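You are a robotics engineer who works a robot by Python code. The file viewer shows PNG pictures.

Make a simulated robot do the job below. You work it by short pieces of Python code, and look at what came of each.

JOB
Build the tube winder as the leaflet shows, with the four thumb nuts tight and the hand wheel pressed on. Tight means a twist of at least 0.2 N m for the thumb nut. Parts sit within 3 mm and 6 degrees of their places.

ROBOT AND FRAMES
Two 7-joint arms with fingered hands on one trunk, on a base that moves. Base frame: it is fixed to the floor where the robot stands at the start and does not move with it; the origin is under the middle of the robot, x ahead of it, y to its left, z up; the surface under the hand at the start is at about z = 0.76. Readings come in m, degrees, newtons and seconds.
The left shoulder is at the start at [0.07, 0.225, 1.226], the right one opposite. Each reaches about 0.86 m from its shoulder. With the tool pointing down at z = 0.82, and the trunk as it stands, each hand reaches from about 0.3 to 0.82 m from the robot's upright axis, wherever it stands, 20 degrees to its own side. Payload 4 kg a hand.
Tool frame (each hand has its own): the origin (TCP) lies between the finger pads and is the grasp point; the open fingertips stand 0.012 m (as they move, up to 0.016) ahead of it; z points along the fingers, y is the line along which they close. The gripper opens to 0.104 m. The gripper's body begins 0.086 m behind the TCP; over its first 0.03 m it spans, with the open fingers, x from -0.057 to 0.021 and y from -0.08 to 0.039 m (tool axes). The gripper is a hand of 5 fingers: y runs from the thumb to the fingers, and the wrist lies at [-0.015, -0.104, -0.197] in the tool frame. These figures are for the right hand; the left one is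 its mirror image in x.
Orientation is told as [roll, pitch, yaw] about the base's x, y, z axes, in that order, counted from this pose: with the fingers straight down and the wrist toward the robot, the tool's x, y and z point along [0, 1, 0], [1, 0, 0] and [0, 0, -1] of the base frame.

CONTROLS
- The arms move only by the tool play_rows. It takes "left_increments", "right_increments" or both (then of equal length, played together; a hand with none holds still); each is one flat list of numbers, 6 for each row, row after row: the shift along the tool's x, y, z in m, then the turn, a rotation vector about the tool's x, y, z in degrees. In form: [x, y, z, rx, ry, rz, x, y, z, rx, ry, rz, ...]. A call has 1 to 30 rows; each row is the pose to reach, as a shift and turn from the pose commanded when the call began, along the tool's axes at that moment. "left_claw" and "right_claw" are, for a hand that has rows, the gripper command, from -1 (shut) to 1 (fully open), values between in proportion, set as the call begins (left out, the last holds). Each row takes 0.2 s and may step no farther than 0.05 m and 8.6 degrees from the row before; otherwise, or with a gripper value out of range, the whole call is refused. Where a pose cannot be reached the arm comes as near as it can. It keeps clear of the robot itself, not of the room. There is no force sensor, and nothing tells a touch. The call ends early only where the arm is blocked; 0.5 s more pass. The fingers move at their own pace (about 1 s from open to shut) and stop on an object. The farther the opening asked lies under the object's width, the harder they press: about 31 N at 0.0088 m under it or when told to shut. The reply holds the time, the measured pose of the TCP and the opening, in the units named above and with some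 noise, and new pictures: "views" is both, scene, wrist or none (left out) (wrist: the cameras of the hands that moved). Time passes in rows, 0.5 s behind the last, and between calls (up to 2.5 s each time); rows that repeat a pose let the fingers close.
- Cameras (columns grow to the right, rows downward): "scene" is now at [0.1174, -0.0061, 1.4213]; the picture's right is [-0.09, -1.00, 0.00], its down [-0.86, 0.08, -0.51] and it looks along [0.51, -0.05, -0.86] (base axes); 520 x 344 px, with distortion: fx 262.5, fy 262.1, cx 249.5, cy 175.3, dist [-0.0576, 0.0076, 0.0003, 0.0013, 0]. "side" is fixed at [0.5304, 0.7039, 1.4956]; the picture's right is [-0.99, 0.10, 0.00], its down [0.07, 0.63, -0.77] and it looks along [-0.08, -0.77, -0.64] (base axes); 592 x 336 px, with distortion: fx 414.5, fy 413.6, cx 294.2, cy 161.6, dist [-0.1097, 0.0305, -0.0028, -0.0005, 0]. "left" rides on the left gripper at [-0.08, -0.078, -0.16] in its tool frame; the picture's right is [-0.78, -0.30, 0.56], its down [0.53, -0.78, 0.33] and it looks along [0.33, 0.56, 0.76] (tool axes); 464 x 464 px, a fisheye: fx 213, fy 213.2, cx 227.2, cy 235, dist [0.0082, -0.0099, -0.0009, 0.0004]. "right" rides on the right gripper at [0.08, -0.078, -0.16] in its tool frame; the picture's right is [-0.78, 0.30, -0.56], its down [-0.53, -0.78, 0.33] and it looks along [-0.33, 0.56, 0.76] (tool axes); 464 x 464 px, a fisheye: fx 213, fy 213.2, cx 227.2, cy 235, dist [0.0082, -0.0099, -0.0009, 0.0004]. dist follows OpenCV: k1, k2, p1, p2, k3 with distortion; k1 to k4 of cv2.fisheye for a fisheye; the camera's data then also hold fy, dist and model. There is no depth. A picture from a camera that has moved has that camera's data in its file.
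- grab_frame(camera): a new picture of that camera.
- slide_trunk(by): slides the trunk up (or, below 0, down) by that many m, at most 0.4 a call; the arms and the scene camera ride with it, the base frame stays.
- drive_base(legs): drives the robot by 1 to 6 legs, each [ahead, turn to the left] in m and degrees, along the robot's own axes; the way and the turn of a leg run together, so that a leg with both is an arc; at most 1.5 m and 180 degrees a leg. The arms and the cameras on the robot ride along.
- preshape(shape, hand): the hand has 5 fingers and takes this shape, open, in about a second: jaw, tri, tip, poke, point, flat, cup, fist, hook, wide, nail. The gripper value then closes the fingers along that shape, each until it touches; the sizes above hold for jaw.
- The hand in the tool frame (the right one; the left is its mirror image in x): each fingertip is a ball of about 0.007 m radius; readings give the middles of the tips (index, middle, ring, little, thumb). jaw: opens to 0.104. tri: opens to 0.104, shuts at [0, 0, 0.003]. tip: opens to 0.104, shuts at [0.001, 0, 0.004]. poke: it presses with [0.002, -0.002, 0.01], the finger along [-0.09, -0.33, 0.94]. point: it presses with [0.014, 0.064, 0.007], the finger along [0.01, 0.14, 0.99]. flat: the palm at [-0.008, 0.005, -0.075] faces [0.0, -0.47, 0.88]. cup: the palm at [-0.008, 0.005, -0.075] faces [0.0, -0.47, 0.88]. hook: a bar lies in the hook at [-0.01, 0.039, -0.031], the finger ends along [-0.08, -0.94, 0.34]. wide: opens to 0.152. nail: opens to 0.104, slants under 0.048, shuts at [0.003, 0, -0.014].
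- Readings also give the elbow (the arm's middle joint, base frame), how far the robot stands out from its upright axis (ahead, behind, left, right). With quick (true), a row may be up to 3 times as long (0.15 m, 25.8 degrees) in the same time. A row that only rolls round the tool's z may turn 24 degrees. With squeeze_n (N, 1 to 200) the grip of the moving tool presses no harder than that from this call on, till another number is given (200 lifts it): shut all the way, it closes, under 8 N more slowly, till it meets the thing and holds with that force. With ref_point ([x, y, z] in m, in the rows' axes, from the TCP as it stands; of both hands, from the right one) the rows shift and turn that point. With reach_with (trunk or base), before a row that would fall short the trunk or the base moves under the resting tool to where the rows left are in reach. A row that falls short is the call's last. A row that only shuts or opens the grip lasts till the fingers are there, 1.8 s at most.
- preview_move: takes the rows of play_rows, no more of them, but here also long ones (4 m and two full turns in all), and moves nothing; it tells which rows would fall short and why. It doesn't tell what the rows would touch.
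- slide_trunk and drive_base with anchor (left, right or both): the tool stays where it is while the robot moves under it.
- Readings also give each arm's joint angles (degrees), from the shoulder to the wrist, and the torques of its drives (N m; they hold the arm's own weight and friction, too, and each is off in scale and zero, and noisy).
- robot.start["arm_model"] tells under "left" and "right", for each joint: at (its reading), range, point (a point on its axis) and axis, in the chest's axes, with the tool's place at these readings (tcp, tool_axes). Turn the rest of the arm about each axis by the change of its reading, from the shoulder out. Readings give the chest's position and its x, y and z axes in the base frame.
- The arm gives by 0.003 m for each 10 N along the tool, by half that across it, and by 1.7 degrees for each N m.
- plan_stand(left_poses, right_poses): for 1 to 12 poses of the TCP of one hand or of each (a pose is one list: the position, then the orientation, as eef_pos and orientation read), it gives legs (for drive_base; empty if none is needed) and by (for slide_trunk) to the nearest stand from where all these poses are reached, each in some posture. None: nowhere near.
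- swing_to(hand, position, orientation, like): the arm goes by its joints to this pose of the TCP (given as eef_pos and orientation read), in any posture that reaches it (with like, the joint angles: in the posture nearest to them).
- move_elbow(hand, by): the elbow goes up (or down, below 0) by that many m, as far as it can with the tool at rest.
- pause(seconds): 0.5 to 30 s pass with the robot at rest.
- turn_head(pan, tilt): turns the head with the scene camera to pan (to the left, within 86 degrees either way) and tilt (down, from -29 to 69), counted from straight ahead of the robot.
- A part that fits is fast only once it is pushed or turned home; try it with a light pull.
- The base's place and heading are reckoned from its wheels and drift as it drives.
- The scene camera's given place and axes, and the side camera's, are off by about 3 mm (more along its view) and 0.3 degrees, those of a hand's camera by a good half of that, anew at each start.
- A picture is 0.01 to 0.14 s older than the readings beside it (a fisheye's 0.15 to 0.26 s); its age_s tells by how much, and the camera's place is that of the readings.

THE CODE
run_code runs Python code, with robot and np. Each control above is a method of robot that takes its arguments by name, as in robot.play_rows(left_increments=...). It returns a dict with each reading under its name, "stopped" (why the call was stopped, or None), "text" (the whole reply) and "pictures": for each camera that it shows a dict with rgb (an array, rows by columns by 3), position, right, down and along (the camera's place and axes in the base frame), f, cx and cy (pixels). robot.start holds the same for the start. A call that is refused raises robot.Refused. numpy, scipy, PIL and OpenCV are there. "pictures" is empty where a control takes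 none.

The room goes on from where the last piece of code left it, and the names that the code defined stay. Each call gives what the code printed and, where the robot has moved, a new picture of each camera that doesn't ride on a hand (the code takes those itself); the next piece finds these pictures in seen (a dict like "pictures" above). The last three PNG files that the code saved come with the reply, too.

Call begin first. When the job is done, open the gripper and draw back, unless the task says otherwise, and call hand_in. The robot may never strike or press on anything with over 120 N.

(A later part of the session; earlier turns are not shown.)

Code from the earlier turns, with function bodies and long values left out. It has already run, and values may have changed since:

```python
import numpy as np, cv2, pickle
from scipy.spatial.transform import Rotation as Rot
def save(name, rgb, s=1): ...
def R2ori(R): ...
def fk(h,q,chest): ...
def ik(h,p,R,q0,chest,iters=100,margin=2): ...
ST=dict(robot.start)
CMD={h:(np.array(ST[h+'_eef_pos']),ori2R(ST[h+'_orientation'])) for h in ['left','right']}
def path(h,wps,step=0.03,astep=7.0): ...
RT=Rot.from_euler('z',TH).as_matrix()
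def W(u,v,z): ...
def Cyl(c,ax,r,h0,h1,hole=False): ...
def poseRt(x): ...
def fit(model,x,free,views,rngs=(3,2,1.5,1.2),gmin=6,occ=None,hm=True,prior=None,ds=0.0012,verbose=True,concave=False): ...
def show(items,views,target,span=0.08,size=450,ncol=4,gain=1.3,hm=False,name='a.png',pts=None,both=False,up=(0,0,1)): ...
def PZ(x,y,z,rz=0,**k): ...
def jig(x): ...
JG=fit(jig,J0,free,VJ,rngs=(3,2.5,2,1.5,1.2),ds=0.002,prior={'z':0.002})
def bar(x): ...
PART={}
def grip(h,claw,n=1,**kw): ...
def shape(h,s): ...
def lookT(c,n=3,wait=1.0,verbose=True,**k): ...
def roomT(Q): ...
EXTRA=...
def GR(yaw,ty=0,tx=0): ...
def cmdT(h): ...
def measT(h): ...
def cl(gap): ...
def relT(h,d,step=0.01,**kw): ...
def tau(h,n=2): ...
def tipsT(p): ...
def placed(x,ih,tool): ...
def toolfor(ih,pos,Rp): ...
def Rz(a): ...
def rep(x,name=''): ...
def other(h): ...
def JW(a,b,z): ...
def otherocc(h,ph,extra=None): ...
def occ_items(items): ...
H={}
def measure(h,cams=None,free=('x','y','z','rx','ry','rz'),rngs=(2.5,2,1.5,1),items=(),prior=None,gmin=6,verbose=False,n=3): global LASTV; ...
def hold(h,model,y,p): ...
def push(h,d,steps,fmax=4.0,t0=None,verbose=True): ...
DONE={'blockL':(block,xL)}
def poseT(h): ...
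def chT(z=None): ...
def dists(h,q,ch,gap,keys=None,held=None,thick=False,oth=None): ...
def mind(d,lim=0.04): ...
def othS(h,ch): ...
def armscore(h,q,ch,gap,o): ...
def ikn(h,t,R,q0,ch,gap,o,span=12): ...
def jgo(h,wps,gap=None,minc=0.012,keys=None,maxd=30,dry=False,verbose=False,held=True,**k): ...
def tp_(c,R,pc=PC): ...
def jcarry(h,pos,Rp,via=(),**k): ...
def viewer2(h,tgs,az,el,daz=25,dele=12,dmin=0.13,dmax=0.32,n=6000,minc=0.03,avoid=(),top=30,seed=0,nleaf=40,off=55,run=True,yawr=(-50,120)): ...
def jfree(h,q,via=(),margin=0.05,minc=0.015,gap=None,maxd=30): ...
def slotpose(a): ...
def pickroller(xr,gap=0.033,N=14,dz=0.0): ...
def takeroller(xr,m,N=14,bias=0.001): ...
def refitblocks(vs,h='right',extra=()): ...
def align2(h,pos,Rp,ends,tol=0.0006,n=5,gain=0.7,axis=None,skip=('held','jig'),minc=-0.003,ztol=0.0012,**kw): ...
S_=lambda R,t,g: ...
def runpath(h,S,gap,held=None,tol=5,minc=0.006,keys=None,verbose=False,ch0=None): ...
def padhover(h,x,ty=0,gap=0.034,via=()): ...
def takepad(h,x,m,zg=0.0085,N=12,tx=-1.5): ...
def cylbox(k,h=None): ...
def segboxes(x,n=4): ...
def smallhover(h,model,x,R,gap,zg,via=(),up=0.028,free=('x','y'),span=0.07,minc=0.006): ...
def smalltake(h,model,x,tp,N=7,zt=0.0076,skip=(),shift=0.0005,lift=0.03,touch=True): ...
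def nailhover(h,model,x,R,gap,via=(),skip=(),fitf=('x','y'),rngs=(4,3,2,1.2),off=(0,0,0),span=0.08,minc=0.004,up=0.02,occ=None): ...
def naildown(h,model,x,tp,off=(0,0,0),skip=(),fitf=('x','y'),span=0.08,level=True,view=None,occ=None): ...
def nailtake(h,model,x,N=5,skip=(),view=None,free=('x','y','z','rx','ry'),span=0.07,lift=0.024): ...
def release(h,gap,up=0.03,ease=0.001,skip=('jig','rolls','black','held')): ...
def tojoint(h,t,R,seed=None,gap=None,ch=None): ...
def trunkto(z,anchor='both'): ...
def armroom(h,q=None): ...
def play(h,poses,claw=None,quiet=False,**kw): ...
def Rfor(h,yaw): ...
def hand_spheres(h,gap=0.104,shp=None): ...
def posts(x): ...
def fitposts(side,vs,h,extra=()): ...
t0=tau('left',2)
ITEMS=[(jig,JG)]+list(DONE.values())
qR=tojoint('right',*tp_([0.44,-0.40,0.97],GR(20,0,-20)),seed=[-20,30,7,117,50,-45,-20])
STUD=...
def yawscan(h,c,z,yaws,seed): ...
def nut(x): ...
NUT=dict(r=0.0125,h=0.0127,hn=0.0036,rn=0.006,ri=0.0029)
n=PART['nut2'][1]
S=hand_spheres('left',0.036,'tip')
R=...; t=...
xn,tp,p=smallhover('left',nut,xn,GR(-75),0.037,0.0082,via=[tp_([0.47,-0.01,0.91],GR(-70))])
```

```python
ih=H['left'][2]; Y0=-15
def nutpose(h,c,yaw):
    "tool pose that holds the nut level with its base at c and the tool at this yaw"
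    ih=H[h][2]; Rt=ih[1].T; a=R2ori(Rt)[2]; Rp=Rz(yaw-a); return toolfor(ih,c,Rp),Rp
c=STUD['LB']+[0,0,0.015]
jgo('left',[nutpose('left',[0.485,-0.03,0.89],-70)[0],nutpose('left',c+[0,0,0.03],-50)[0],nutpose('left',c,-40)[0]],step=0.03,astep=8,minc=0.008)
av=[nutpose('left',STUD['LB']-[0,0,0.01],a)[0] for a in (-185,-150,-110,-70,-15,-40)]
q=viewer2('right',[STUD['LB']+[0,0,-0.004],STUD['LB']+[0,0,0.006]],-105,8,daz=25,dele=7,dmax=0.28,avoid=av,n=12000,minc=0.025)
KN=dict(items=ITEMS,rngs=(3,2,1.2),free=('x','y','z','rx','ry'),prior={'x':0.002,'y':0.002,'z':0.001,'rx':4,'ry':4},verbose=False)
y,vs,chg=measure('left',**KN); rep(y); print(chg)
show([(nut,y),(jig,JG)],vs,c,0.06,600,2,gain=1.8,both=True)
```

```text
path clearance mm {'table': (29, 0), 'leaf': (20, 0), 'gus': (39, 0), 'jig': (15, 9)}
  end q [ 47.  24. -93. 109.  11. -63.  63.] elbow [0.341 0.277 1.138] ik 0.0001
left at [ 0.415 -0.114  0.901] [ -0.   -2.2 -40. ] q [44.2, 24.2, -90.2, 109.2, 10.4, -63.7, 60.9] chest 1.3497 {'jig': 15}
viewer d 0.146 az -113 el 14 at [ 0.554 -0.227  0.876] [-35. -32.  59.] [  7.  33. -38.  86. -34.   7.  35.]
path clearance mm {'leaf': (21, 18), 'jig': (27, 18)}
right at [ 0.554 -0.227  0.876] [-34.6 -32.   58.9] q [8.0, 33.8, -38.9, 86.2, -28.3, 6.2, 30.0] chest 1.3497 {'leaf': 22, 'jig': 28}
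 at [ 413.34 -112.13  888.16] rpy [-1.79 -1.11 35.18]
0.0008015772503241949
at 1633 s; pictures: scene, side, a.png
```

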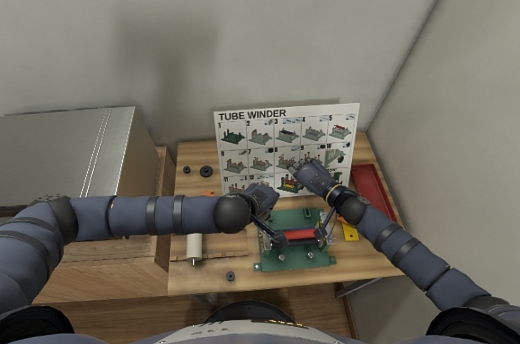

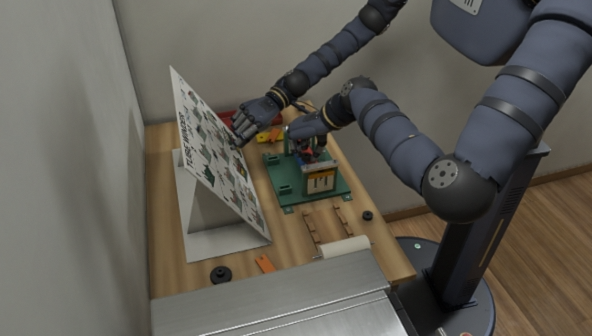

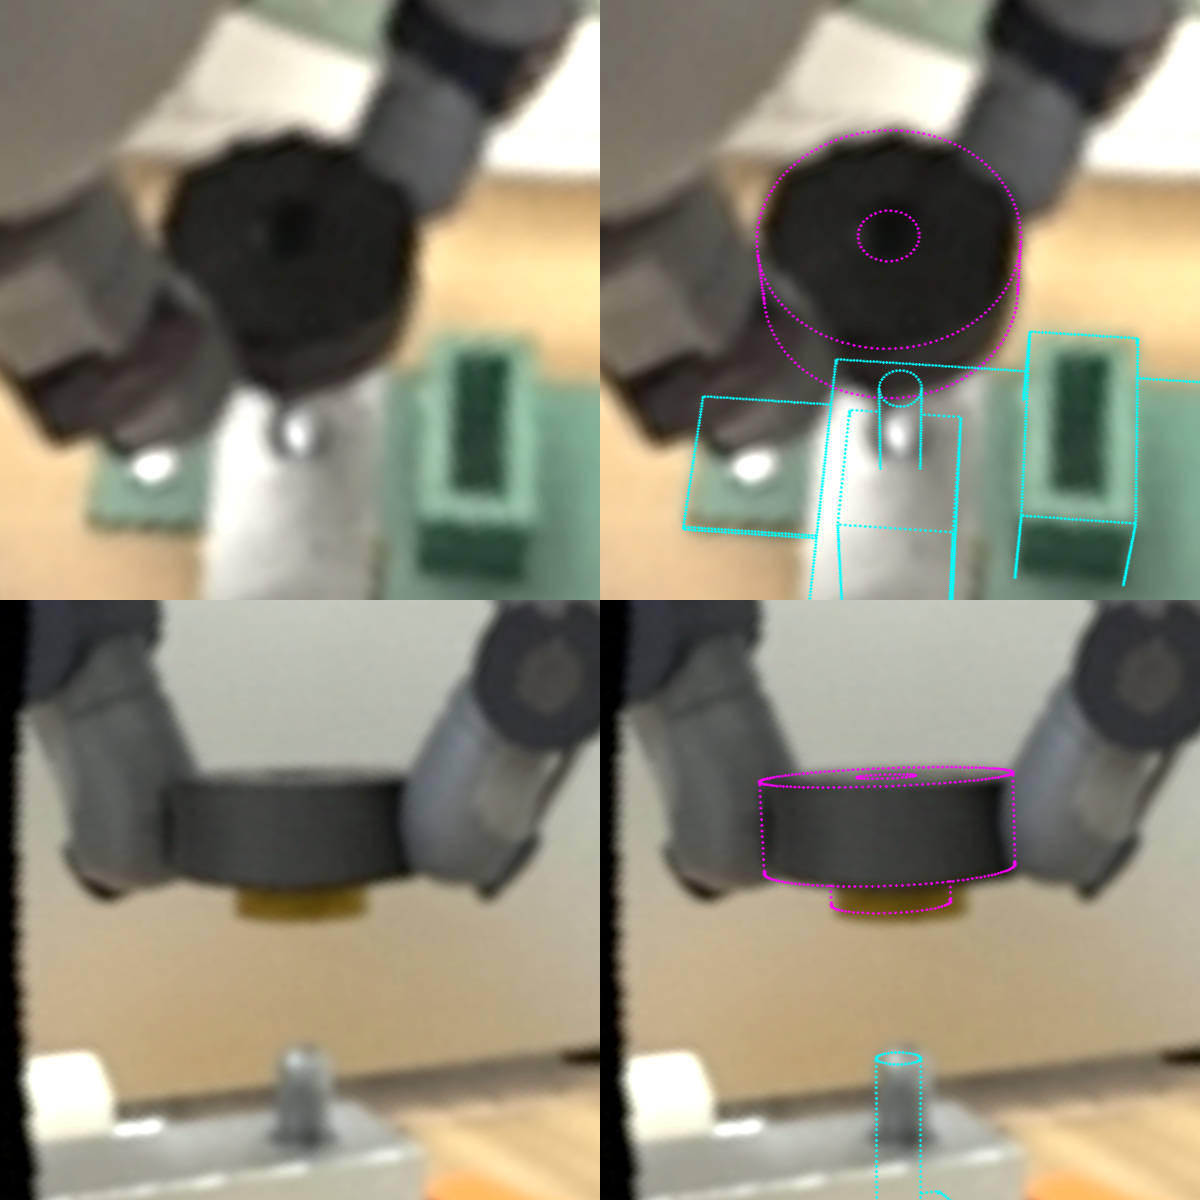

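```python
def nearmask(ph,extra=None,rad=0.0125):
    tp=tipsT(ph)[[0,4]]
    def occ(p,Pw,Pl):
        c=np.asarray(p['position']); d=Pw-c; d/=np.linalg.norm(d,axis=1,keepdims=True); ok=np.ones(len(Pw),bool)
        if p.get('hand')!=ph.get('hand'):
            for t in tp: ok&=np.linalg.norm(np.cross(t-c,d),axis=1)>rad
        if extra is not None: ok&=extra(p,Pw,Pl)
        return ok
    return occ
y2=dict(y); y2.update(x=0.4145,y=-0.1123,rn=0.0066,hn=0.0042,h=0.0133,z=y['z']-0.0006)
y2=fit(nut,y2,['x','y','z','rx','ry','r','h','hn','rn'],vs,rngs=(2,1.5,1.2),occ=nearmask(vs[0],occ_items(ITEMS)),prior={'rx':4,'ry':4}); rep(y2)
def studm(x): return [Cyl([0,0,0],2,x['sr'],-0.0095,-0.001),Cyl([0,0,0],2,0.0016,-0.002,0)]
xs=PZ(*STUD['LB'],sr=0.0025)
xs=fit(studm,xs,['x','y','z','sr'],vs,rngs=(2,1.5,1.2),ds=0.0005,occ=occ_items([(nut,y2)]),prior={'x':0.001,'y':0.0005})
show([(nut,y2),(studm,xs)],vs,c,0.06,600,2,gain=1.8,both=True)
```

```text
fit n 121 med 0.2 x=413.23(0.37) y=-112.32(0.35) z=887.16(0.22) rx=-0.79(0.88) ry=-0.90(1.67) r=12.35(0.25) h=13.88(0.26) hn=4.65(0.43) rn=5.50(0.50)
 at [ 413.23 -112.32  887.16] rpy [-1.3  -0.47 35.16]
fit n 179 med 0.31 x=414.63(0.17) y=-112.26(0.21) z=872.79(0.15) sr=2.76(0.14)
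at 1633 s; pictures: a.png
```

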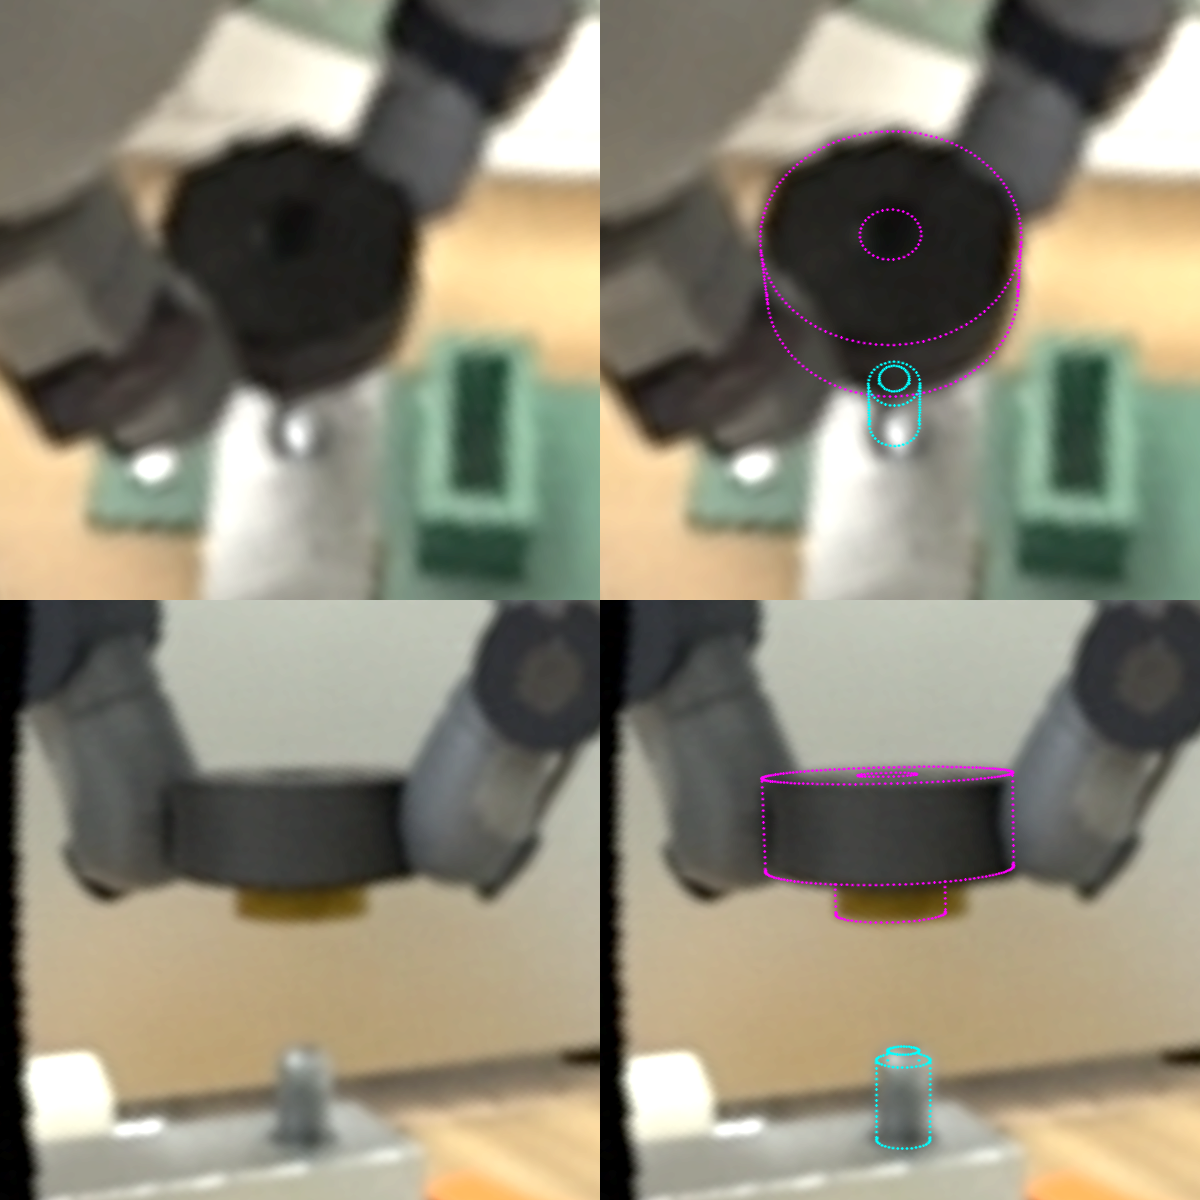

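```python
NUT=dict(r=0.0123,h=0.0135,hn=0.0043,rn=0.0066,ri=0.0029)
def collar(x): return [Cyl([0,0,0],2,x['rn'],0,x['hn']+0.003)]
def hdir(p,c):
    d=np.asarray(c)-p['position']; d[2]=0; d/=np.linalg.norm(d); return np.array([d[1],-d[0],0])
def nutrel(h,key,vs=None,pic=True,verbose=True):
    "nut base minus stud tip, from sideways offsets in each picture"
    model,x,ih=H[h]; vs=vs or [lookT(h,3,1.0,False),lookT(other(h),3,0,False)]; y=placed(x,ih,vs[0]['true']); y.update(NUT); s=STUD[key]; b=DONE['bar'+key[0]][1]
    low=lambda p,Pw,Pl:(Pl[:,2]<NUT['hn']-0.0015)
    yo=fit(nut,y,['x','y'],[vs[0]],rngs=(3,2,1.2),verbose=False)
    yv=fit(collar,y,['x','y','z'],[vs[1]],rngs=(4,3,2,1.2),ds=0.0005,occ=lambda p,Pw,Pl:low(p,Pw,Pl)&occ_items(ITEMS)(p,Pw,Pl),prior={'x':0.002,'y':0.002,'z':0.002},verbose=False)
    sv=fit(studm,PZ(*s,sr=0.0026),['x','y'],[vs[1]],rngs=(3,2,1.2),ds=0.0005,occ=lambda p,Pw,Pl:(Pw[:,2]<yv['z']-0.001)&(Pl[:,2]>-0.007)&(Pl[:,2]<-0.002),prior={'x':0.001,'y':0.001},verbose=False)
    bo=fit(bar,b,['x','y'],[vs[0]],rngs=(2,1.5,1.2),occ=occ_items([(nut,yo)]),prior={'x':0.0007,'y':0.0007},verbose=False)
    h0,h1=hdir(vs[0],s),hdir(vs[1],s); P=lambda x:poseRt(x)[1]
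    so=s+P(bo)-P(b); r=np.array([(P(yo)-so)@h0,(P(yv)-P(sv))@h1]); d=np.r_[np.linalg.solve(np.array([h0[:2],h1[:2]]),r),yv['z']-s[2]]
    if verbose: print('  sideways mm',np.round(r*1000,2),'cross',round(abs(np.cross(h0,h1)[2]),2),'nut-stud',np.round(d*1000,2),'pred',np.round((P(y)-s)*1000,1),'bar',np.round((P(bo)-P(b))[:2]*1000,1),'stud',np.round((P(sv)-s)[:2]*1000,1))
    if pic:
        a=show([(nut,yo),(bar,bo)],[vs[0]],s,0.06,500,2,gain=1.8,both=True,name=None); b2=show([(collar,yv),(studm,sv)],[vs[1]],s,0.06,500,2,gain=1.6,both=True,name=None); save('a.png',np.vstack([a,b2]))
    return d,vs
y2.update(NUT); y2.update(x=0.4140,z=0.8874); hold('left',nut,y2,vs[0])
d,vs=nutrel('left','LB')
```

```text
sideways mm [-0.58 -0.7 ] cross 0.89 nut-stud [-0.53  0.54 13.73] pred [-0.   0.6 13.9] bar [-0.5 -0.1] stud [ 0.7 -0.3]
at 1634 s; pictures: scene, side, a.png
```

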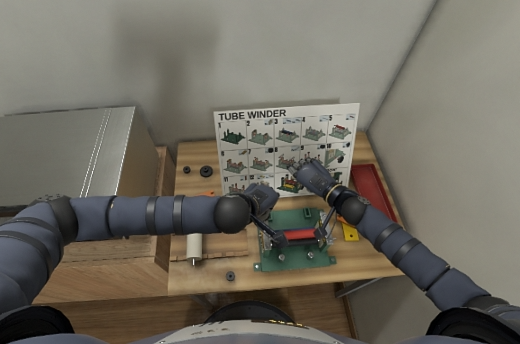

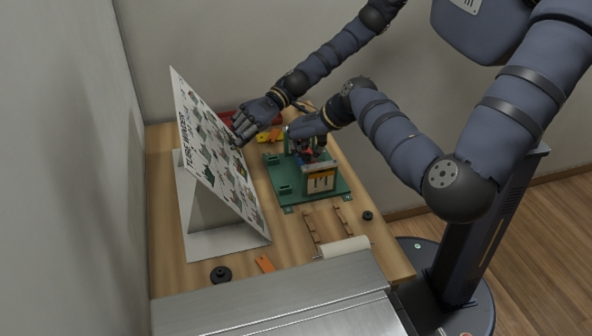

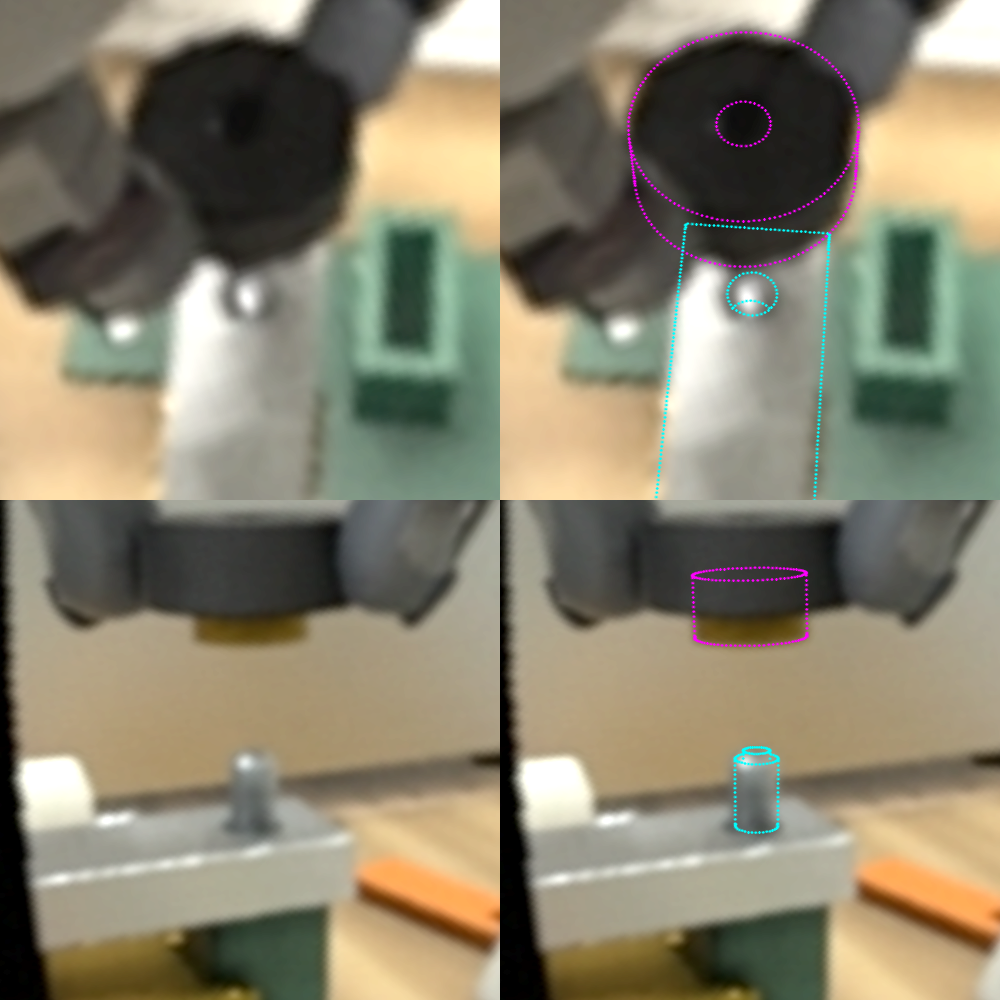

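```python
def turn(h,pt,dyaw,dz=0.0,astep=5.0,minc=0.004,check=True,**kw):
    "turn about the upright axis through pt (tool frame)"
    t,R=cmdT(h); c=t+R@pt; n=int(np.ceil(abs(dyaw)/astep)); P=[]
    for i in range(1,n+1):
        Ri=Rz(dyaw*i/n)@R; P.append((W(*(c+[0,0,dz*i/n]-Ri@pt)),RT@Ri))
    for i in range(0,n,30):
        r=play(h,P[i:i+30],quiet=True,**kw)
        if r['stopped']: print('STOPPED',r['stopped']); return False
    return True
def colpos(h,key):
    model,x,ih=H[h]; pv=lookT(other(h),3,1.0,False); y=placed(x,ih,cmdT(h)); y.update(NUT)
    yv=fit(collar,y,['x','y','z'],[pv],rngs=(4,3,2,1.2),ds=0.0005,occ=lambda p,Pw,Pl:(Pl[:,2]<NUT['hn']-0.0015),prior={'x':0.002,'y':0.002,'z':0.002},verbose=False)
    return (poseRt(yv)[1]-STUD[key])@hdir(pv,STUD[key]),yv['z'],pv,yv
pt=H['left'][2][0].copy(); print(pt)
turn('left',pt,20); tiles=[]
for i in range(6):
    s,z,pv,yv=colpos('left','LB'); q=np.array(ST['left_joint angles'])
    print(np.round(poseT('left')[1]),round(s*1000,2),round(z*1000,2),np.round(q),np.round((measT('left')[0]-cmdT('left')[0])*1000,1),mind(dists('left',q,chT(),0.02,oth=othS('left',chT())),0.04),ST['left_finger_gap'])
    tiles.append(show([(collar,yv)],[pv],STUD['LB']+[0,0,0.01],0.06,400,1,gain=1.6,name=None))
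    if i<5: turn('left',pt,-32)
save('a.png',np.vstack([np.hstack(tiles[:3]),np.hstack(tiles[3:])]))
```

```text
[-0.0003 -0.0016  0.0131]
[ -0.  -2. -20.] -0.35 887.69 [ 38.  19. -86. 108.   2. -80.  75.] [-0.5  0.4  0.6] {'jig': 21} 0.0165
[ -0.  -2. -52.] 0.77 888.05 [ 49.  26. -93. 108.  19. -53.  50.] [ 2.4 -0.4  1.3] {'jig': 21} 0.0165
[ -0.  -2. -84.] 0.45 887.68 [  68.   25. -111.  100.   55.  -27.   12.] [-0.2  0.4 -1. ] {'jig': 20} 0.0165
[  -0.   -2. -116.] 0.41 888.04 [  70.   20. -109.   87.  108.  -38.  -61.] [-0.8  0.7  0.7] {'jig': 21} 0.0165
[  -0.   -2. -148.] 0.54 887.19 [  68.   11. -104.   72.  116.  -64.  -95.] [0.4 0.4 0.8] {'jig': 19} 0.0165
[  -0.   -2. -180.] 1.32 887.7 [  69.   -1. -106.   58.  116.  -83. -120.] [0.5 0.3 0.5] {'jig': 20} 0.0165
at 1650 s; pictures: scene, side, a.png
```

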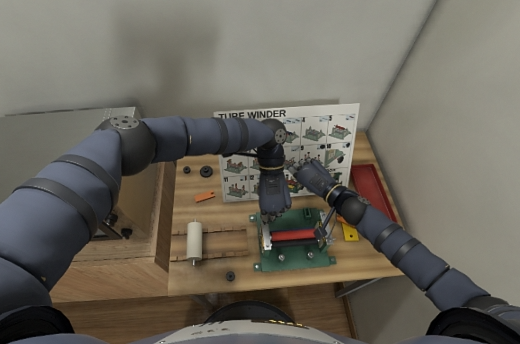

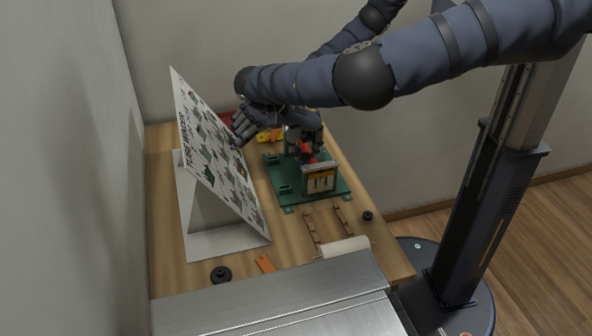

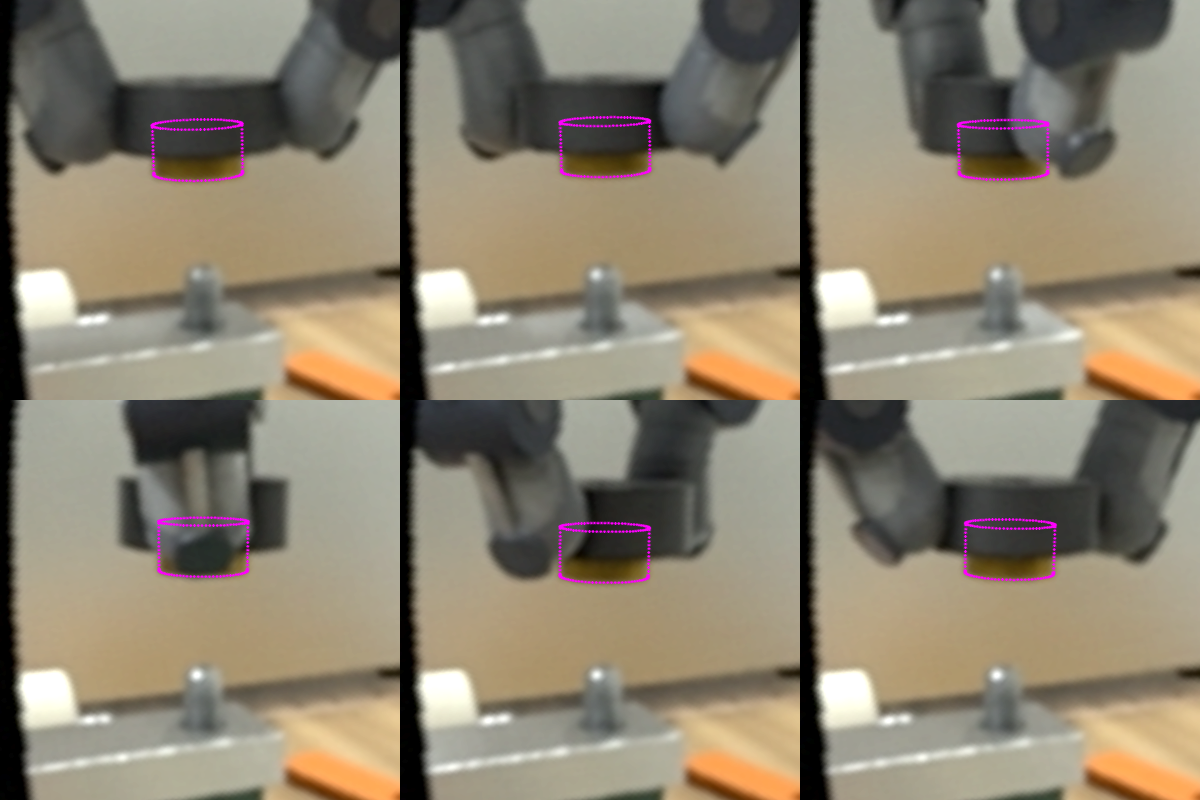

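```python
pt=pt+[0,-0.0006,0]
turn('left',pt,160,astep=8)
def nutalign(h,key,dz=0.002,tol=0.0005,n=6):
    for i in range(n):
        d,vs=nutrel(h,key,pic=True); e=np.array([0,0,dz])-d
        if np.hypot(*e[:2])<tol and abs(e[2])<0.001: return True
        relT(h,e*(1.0 if np.linalg.norm(e)>0.003 else 0.7),step=0.005,minc=-0.01,skip=('jig','held'),quiet=True)
    return False
ok=nutalign('left','LB'); print(ok)
if ok:
    t0=tau('left',2); print(push('left',[0,0,-1],[0.001]*7,fmax=2.2,t0=t0))
    d,vs=nutrel('left','LB')
```

```text
sideways mm [0.88 0.97] cross 0.67 nut-stud [ 0.8  -0.59 14.1 ] pred [ 0.8 -0.4 14.4] bar [-0.6 -0.2] stud [ 0.1 -0.1]
  sideways mm [-1.19 -1.1 ] cross 0.69 nut-stud [-0.8   0.95  2.14] pred [-0.5  1.2  2.4] bar [-0.4 -0.3] stud [ 0.2 -0.1]
  sideways mm [0.36 0.45] cross 0.68 nut-stud [ 0.4  -0.21  1.83] pred [ 0.5 -0.1  2.1] bar [-0.5 -0.3] stud [ 0.2 -0.1]
True
  1.0 mm F [-0.  -0.2 -0.3] lag [-0.   0.1  0.1] gap 0.018
  2.0 mm F [ 0.5 -0.3 -1. ] lag [-1.2 -0.4  0. ] gap 0.018
  3.0 mm F [ 0.5 -0.7 -0.8] lag [ 0.1  0.1 -0.3] gap 0.0181
  4.0 mm F [ 0.   0.2 -0.2] lag [-0.3  1.1 -0.2] gap 0.0181
  5.0 mm F [0.2 0.  0.1] lag [ 0.9  0.2 -1.6] gap 0.0181
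  6.0 mm F [ 0.9 -0.2  1.3] lag [ 0.2  1.2 -1.7] gap 0.018
  7.0 mm F [ 0.5 -0.8  0.4] lag [ 0.2  1.  -0.8] gap 0.018
(True, 0.007)
Traceback (most recent call last):
  File "code292", line 12, in <module>
    d,vs=nutrel('left','LB')
         ~~~~~~^^^^^^^^^^^^^
  File "code290", line 11, in nutrel
    sv=fit(studm,PZ(*s,sr=0.0026),['x','y'],[vs[1]],rngs=(3,2,1.2),ds=0.0005,occ=lambda p,Pw,Pl:(Pw[:,2]<yv['z']-0.001)&(Pl[:,2]>-0.007)&(Pl[:,2]<-0.002),prior={'x':0.001,'y':0.001},verbose=False)
ValueError: need at least one array to concatenate
at 1668 s; pictures: scene, side, a.png
```

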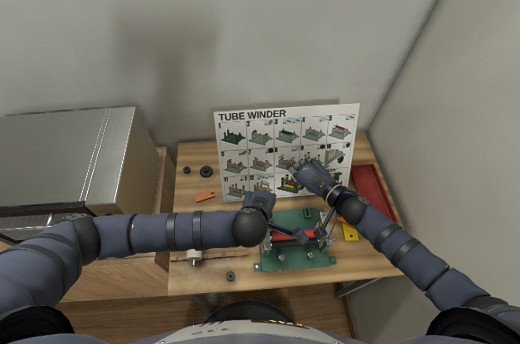

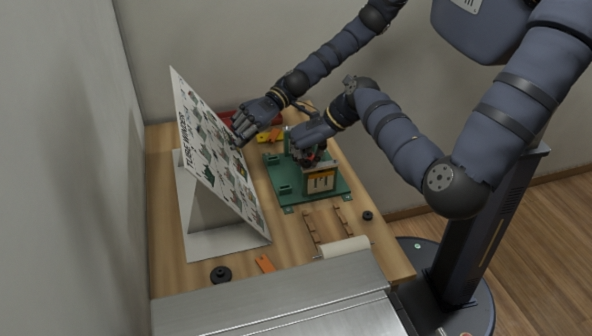

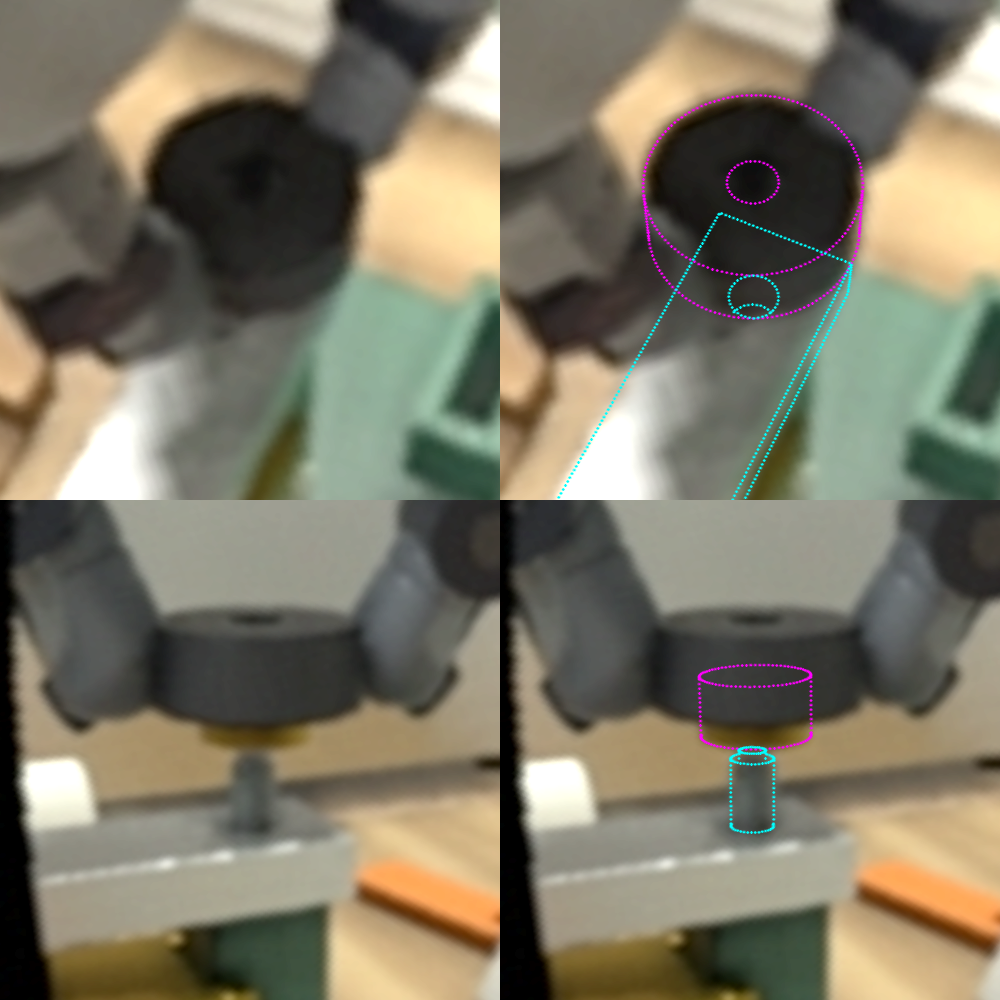

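```python
def nutlook(h,key,name='a.png',zguess=None):
    pv=lookT(other(h),3,1.0,False); s=STUD[key]
    z0=zguess if zguess is not None else (cmdT(h)[0]+cmdT(h)[1]@pt)[2]
    y=PZ(s[0],s[1],z0,**NUT)
    S=hand_spheres(h,ST[h+'_finger_gap']); t,R=cmdT(h); ph={'gap':ST[h+'_finger_gap'],'true':(t,R)}
    y=fit(nut,y,['x','y','z','rx','ry'],[pv],rngs=(4,3,2,1.2),ds=0.0007,occ=otherocc(h,ph,occ_items(ITEMS)),prior={'x':0.0007,'y':0.0007,'z':0.003,'rx':2,'ry':2},verbose=False)
    img=show([(nut,y)],[pv],s+[0,0,-0.002],0.06,500,2,gain=1.6,both=True,name=name)
    return y,img
print(push('left',[0,0,-1],[0.001]*4,fmax=2.2,t0=t0))
y,img=nutlook('left','LB'); rep(y)
```

```text
1.0 mm F [ 0.4 -2.3 -2.3] lag [1.6 1.3 1.3] gap 0.0181
(False, 0.001)
 at [ 414.12 -113.41  868.32] rpy [-0.28  0.24 -0.  ]
at 1670 s; pictures: scene, side, a.png
```

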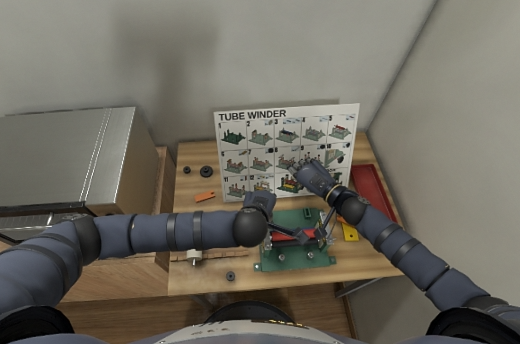

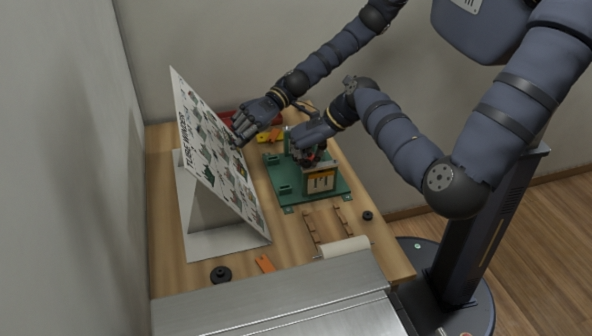

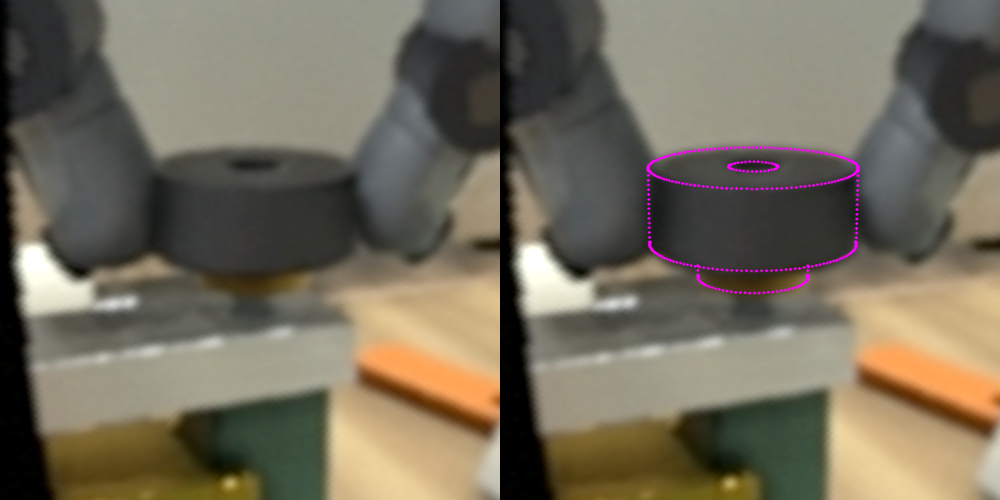

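```python
print(push('left',[0,0,-1],[0.0007]*4,fmax=3.0,t0=t0))
y,img=nutlook('left','LB',None); rep(y); imgs=[img]
grip('left',-1,1,squeeze_n=10,quiet=True)
for i in range(2):
    turn('left',pt,-80,dz=-0.0002)
    y,img=nutlook('left','LB',None,y['z']); rep(y); imgs.append(img); print(np.round(poseT('left')[1]),ST['left_finger_gap'],np.round((measT('left')[0]-cmdT('left')[0])*1000,1),np.round(np.degrees(Rot.from_matrix(measT('left')[1]@cmdT('left')[1].T).as_rotvec()),1),ST['left_joint torques'])
save('a.png',np.vstack(imgs))
```

```text
0.7 mm F [ 0.2 -1.7 -3.1] lag [1.5 1.4 1.9] gap 0.0181
(False, 0.0007)
 at [ 414.29 -113.47  868.33] rpy [-0.11  0.5  -0.  ]
 at [ 414.34 -113.15  867.93] rpy [ 1.4  -1.09 -0.01]
[  -0.   -2. -100.] 0.0181 [-0.6 -1.2  0.4] [0.1 0.2 0. ] [16.28, -0.53, 5.59, 0.56, 0.09, 0.52, -0.04]
 at [ 414.56 -113.56  867.77] rpy [0.45 0.77 0.  ]
[  -0.   -2. -180.] 0.0182 [-0.6  0.   1.8] [-0.2  0.1  0.2] [17.01, -2.52, 4.74, 0.46, 0.65, -0.47, -0.02]
at 1682 s; pictures: scene, side, a.png
```

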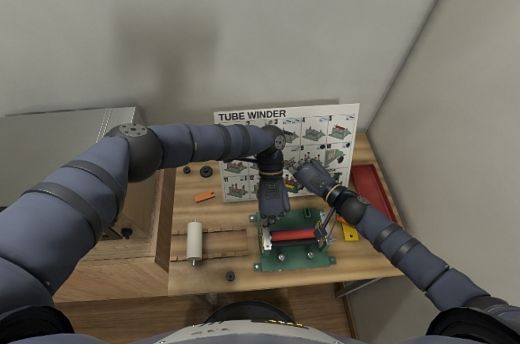

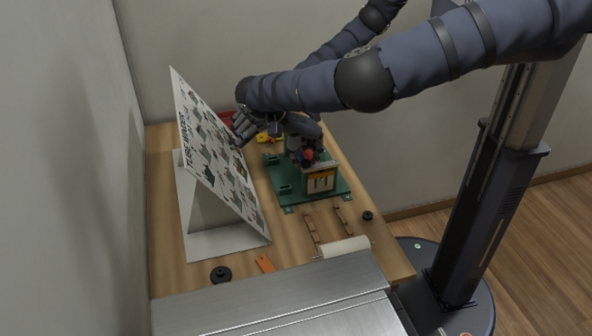

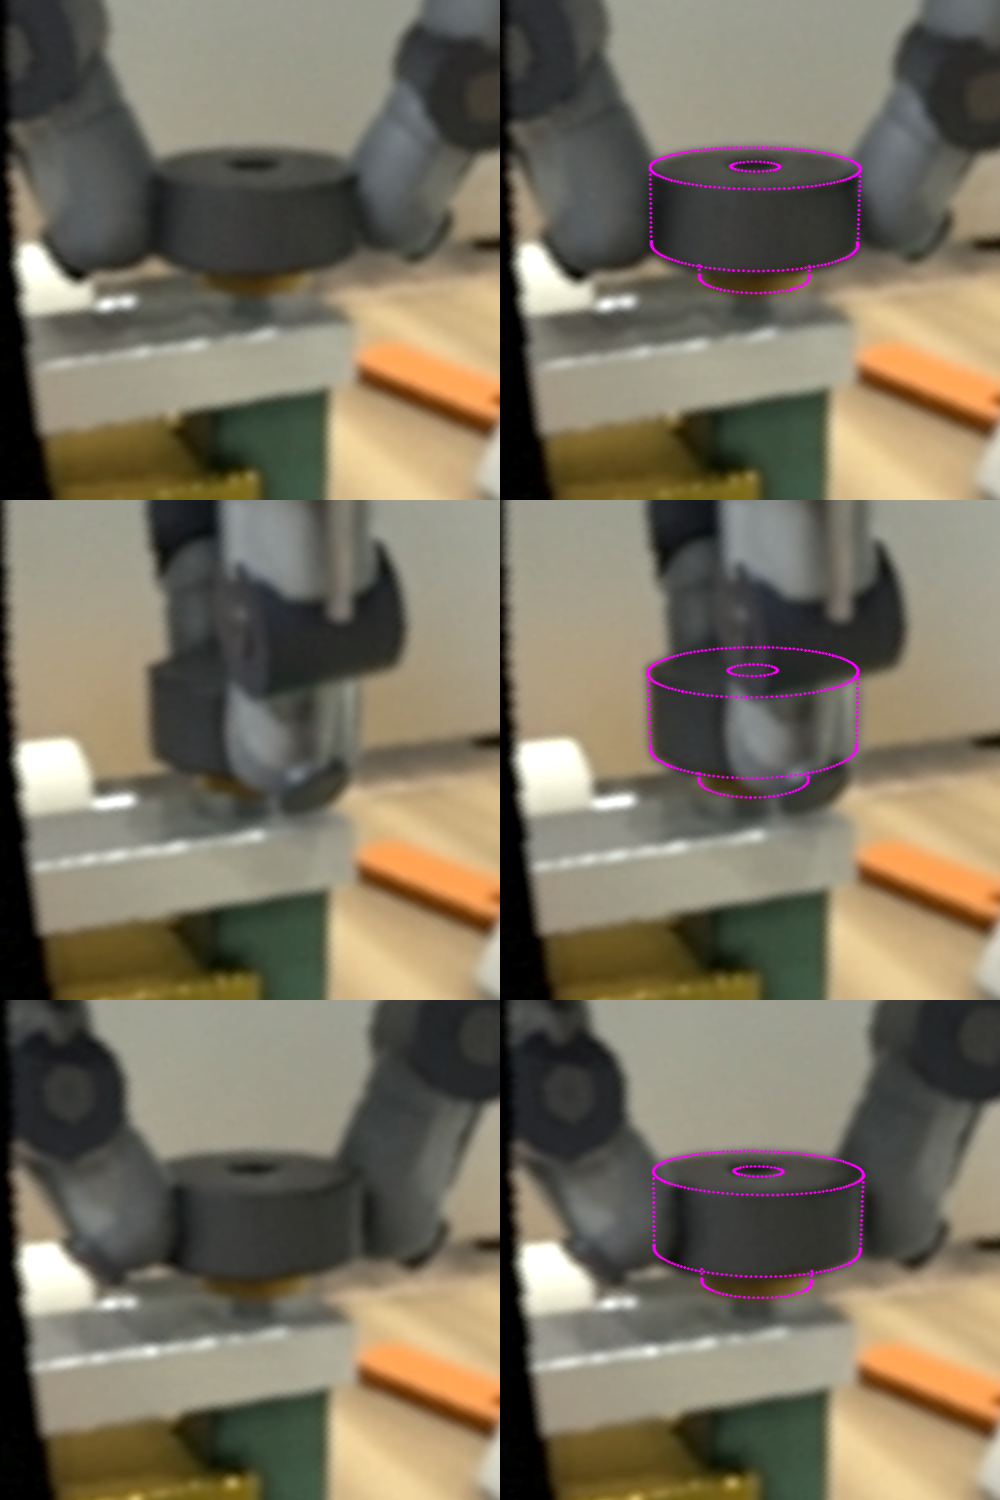

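```python
ax7=lambda h:(lambda r:(r[3][6]@r[1],(r[0]-r[2][6])@r[1]))(fk(h,np.array(ST[h+'_joint angles']),chT()))
print(ax7('left'))
CEN={'LB':(cmdT('left')[0]+cmdT('left')[1]@pt)[:2].copy()}; print(CEN,STUD['LB'])
NZ={'LB':y['z']}; PITCH=0.00125
def yawof(h):
    R=cmdT(h)[1]; return np.degrees(np.arctan2(R[1,1],R[0,1]))
def setz(h,key,z):
    t,R=cmdT(h); c=t+R@pt; d=np.r_[CEN[key],z]-c
    if np.linalg.norm(d)>1e-4: play(h,path(h,[(CMD[h][0]+RT@d,None)],step=0.004),quiet=True)
def stroke(h,key,amp,N=10,up=0.0015,look=True,gap=0.034,back=None,astep=6):
    grip(h,cl(gap),1,quiet=True); setz(h,key,NZ[key]+up)
    turn(h,pt,amp if back is None else back,astep=8)
    grip(h,-1,1,squeeze_n=N,quiet=True)
    turn(h,pt,-amp,dz=-PITCH*amp/360,astep=astep); tq=ST[h+'_joint torques']
    if look:
        y,img=nutlook(h,key,None,NZ[key]-PITCH*amp/360); print(key,'z',round(y['z']*1000,2),'dz',round((y['z']-NZ[key])*1000,2),'gap',ST[h+'_finger_gap'],'tq',tq[4:],'q',np.round(ST[h+'_joint angles']),round(armroom(h)*1000),'t',ST['time']); NZ[key]=y['z']; return img
imgs=[stroke('left','LB',160) for i in range(3)]
save('a.png',np.vstack(imgs))
```

```text
(array([-0.    , -0.6018, -0.7987]), array([-0.015 ,  0.0714,  0.1533]))
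{'LB': array([ 0.4142, -0.1133])} [ 0.414  -0.113   0.8735]
LB z 867.34 dz -0.43 gap 0.0194 tq [0.52, -0.17, -0.14] q [  66.   -3. -106.   54.  114.  -84. -123.] 189 t 1696.8
LB z 866.63 dz -0.71 gap 0.0188 tq [0.68, -0.28, 0.02] q [  66.   -2. -105.   54.  113.  -84. -123.] 187 t 1711.4
LB z 866.27 dz -0.36 gap 0.0184 tq [0.86, 0.39, -0.14] q [  66.   -2. -105.   54.  113.  -84. -123.] 187 t 1726.0
at 1726 s; pictures: scene, side, a.png
```

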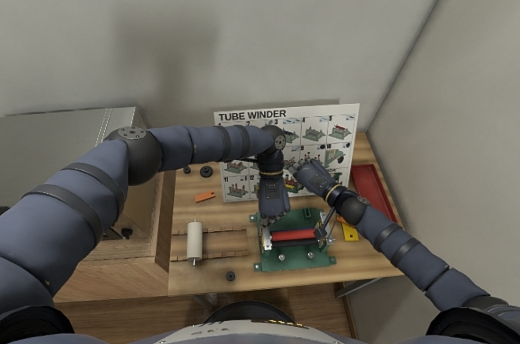

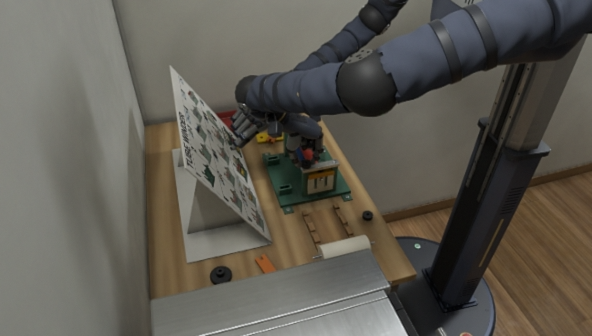

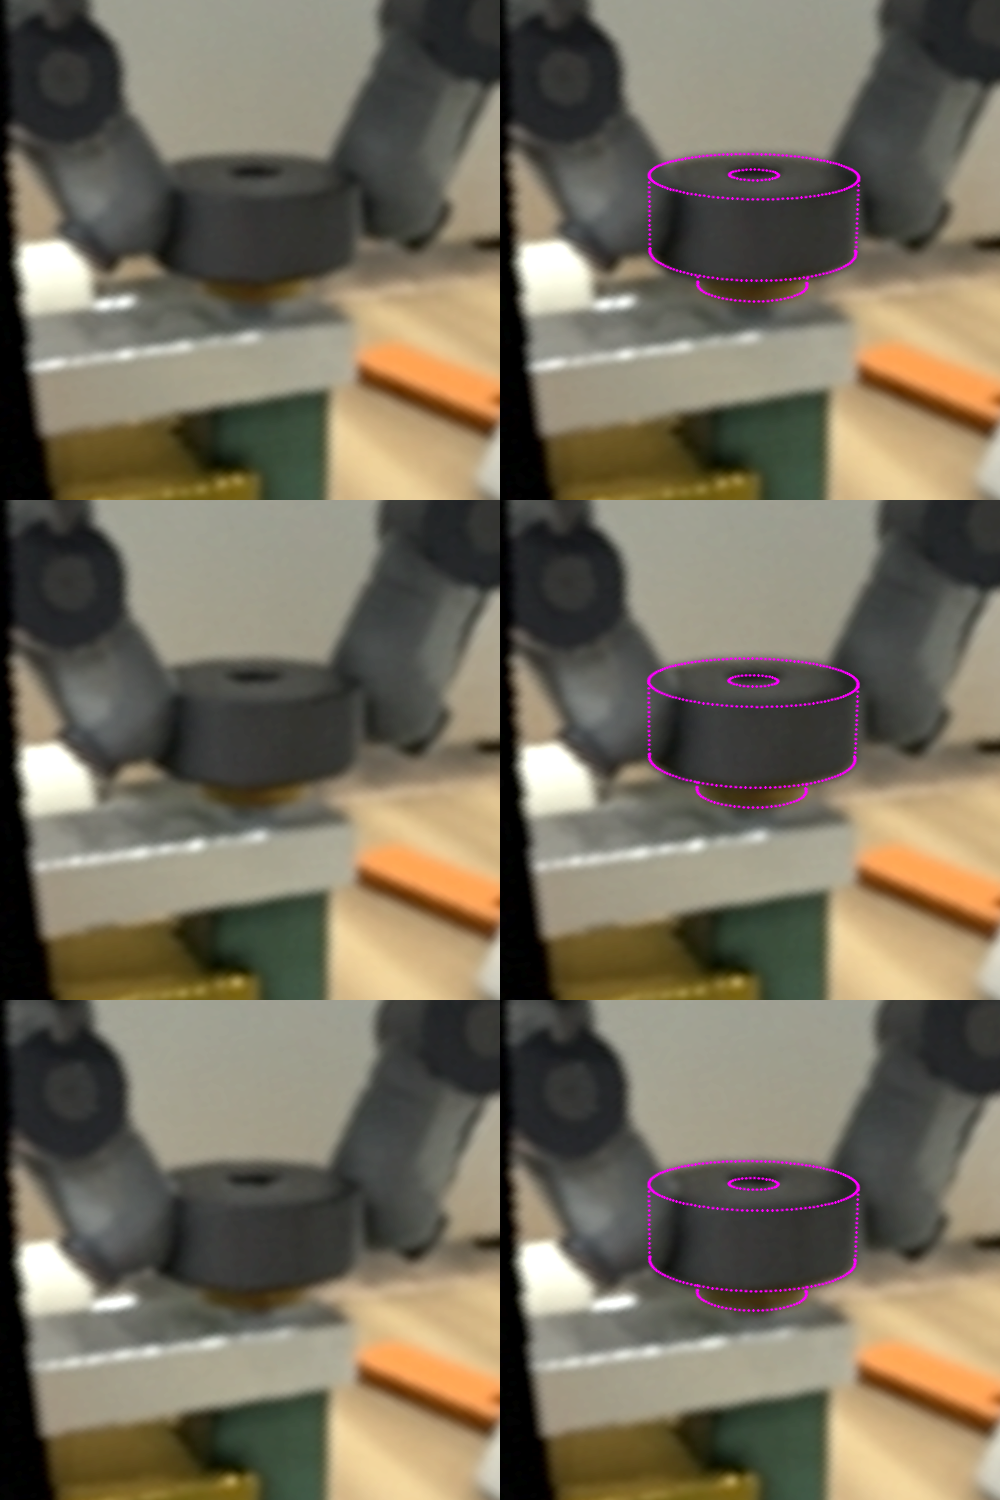

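```python
imgs=[]
while NZ['LB']>0.8641 and len(imgs)<6: imgs.append(stroke('left','LB',160))
save('a.png',np.vstack(imgs[-3:]))
```

```text
LB z 865.79 dz -0.48 gap 0.0204 tq [0.77, -0.38, -0.06] q [  65.   -2. -105.   54.  113.  -84. -123.] 185 t 1740.8
LB z 865.51 dz -0.27 gap 0.0176 tq [1.08, -0.32, -0.09] q [  66.   -3. -106.   54.  114.  -84. -123.] 188 t 1755.0
LB z 865.12 dz -0.39 gap 0.0183 tq [1.05, -0.58, -0.03] q [  66.   -2. -105.   54.  113.  -84. -122.] 185 t 1769.8
LB z 864.74 dz -0.37 gap 0.0205 tq [0.94, 0.45, -0.21] q [  65.   -2. -105.   54.  112.  -84. -123.] 185 t 1784.9
LB z 864.06 dz -0.69 gap 0.0169 tq [1.05, 0.0, -0.15] q [  65.   -2. -104.   54.  112.  -85. -123.] 181 t 1799.6
at 1800 s; pictures: scene, side, a.png
```

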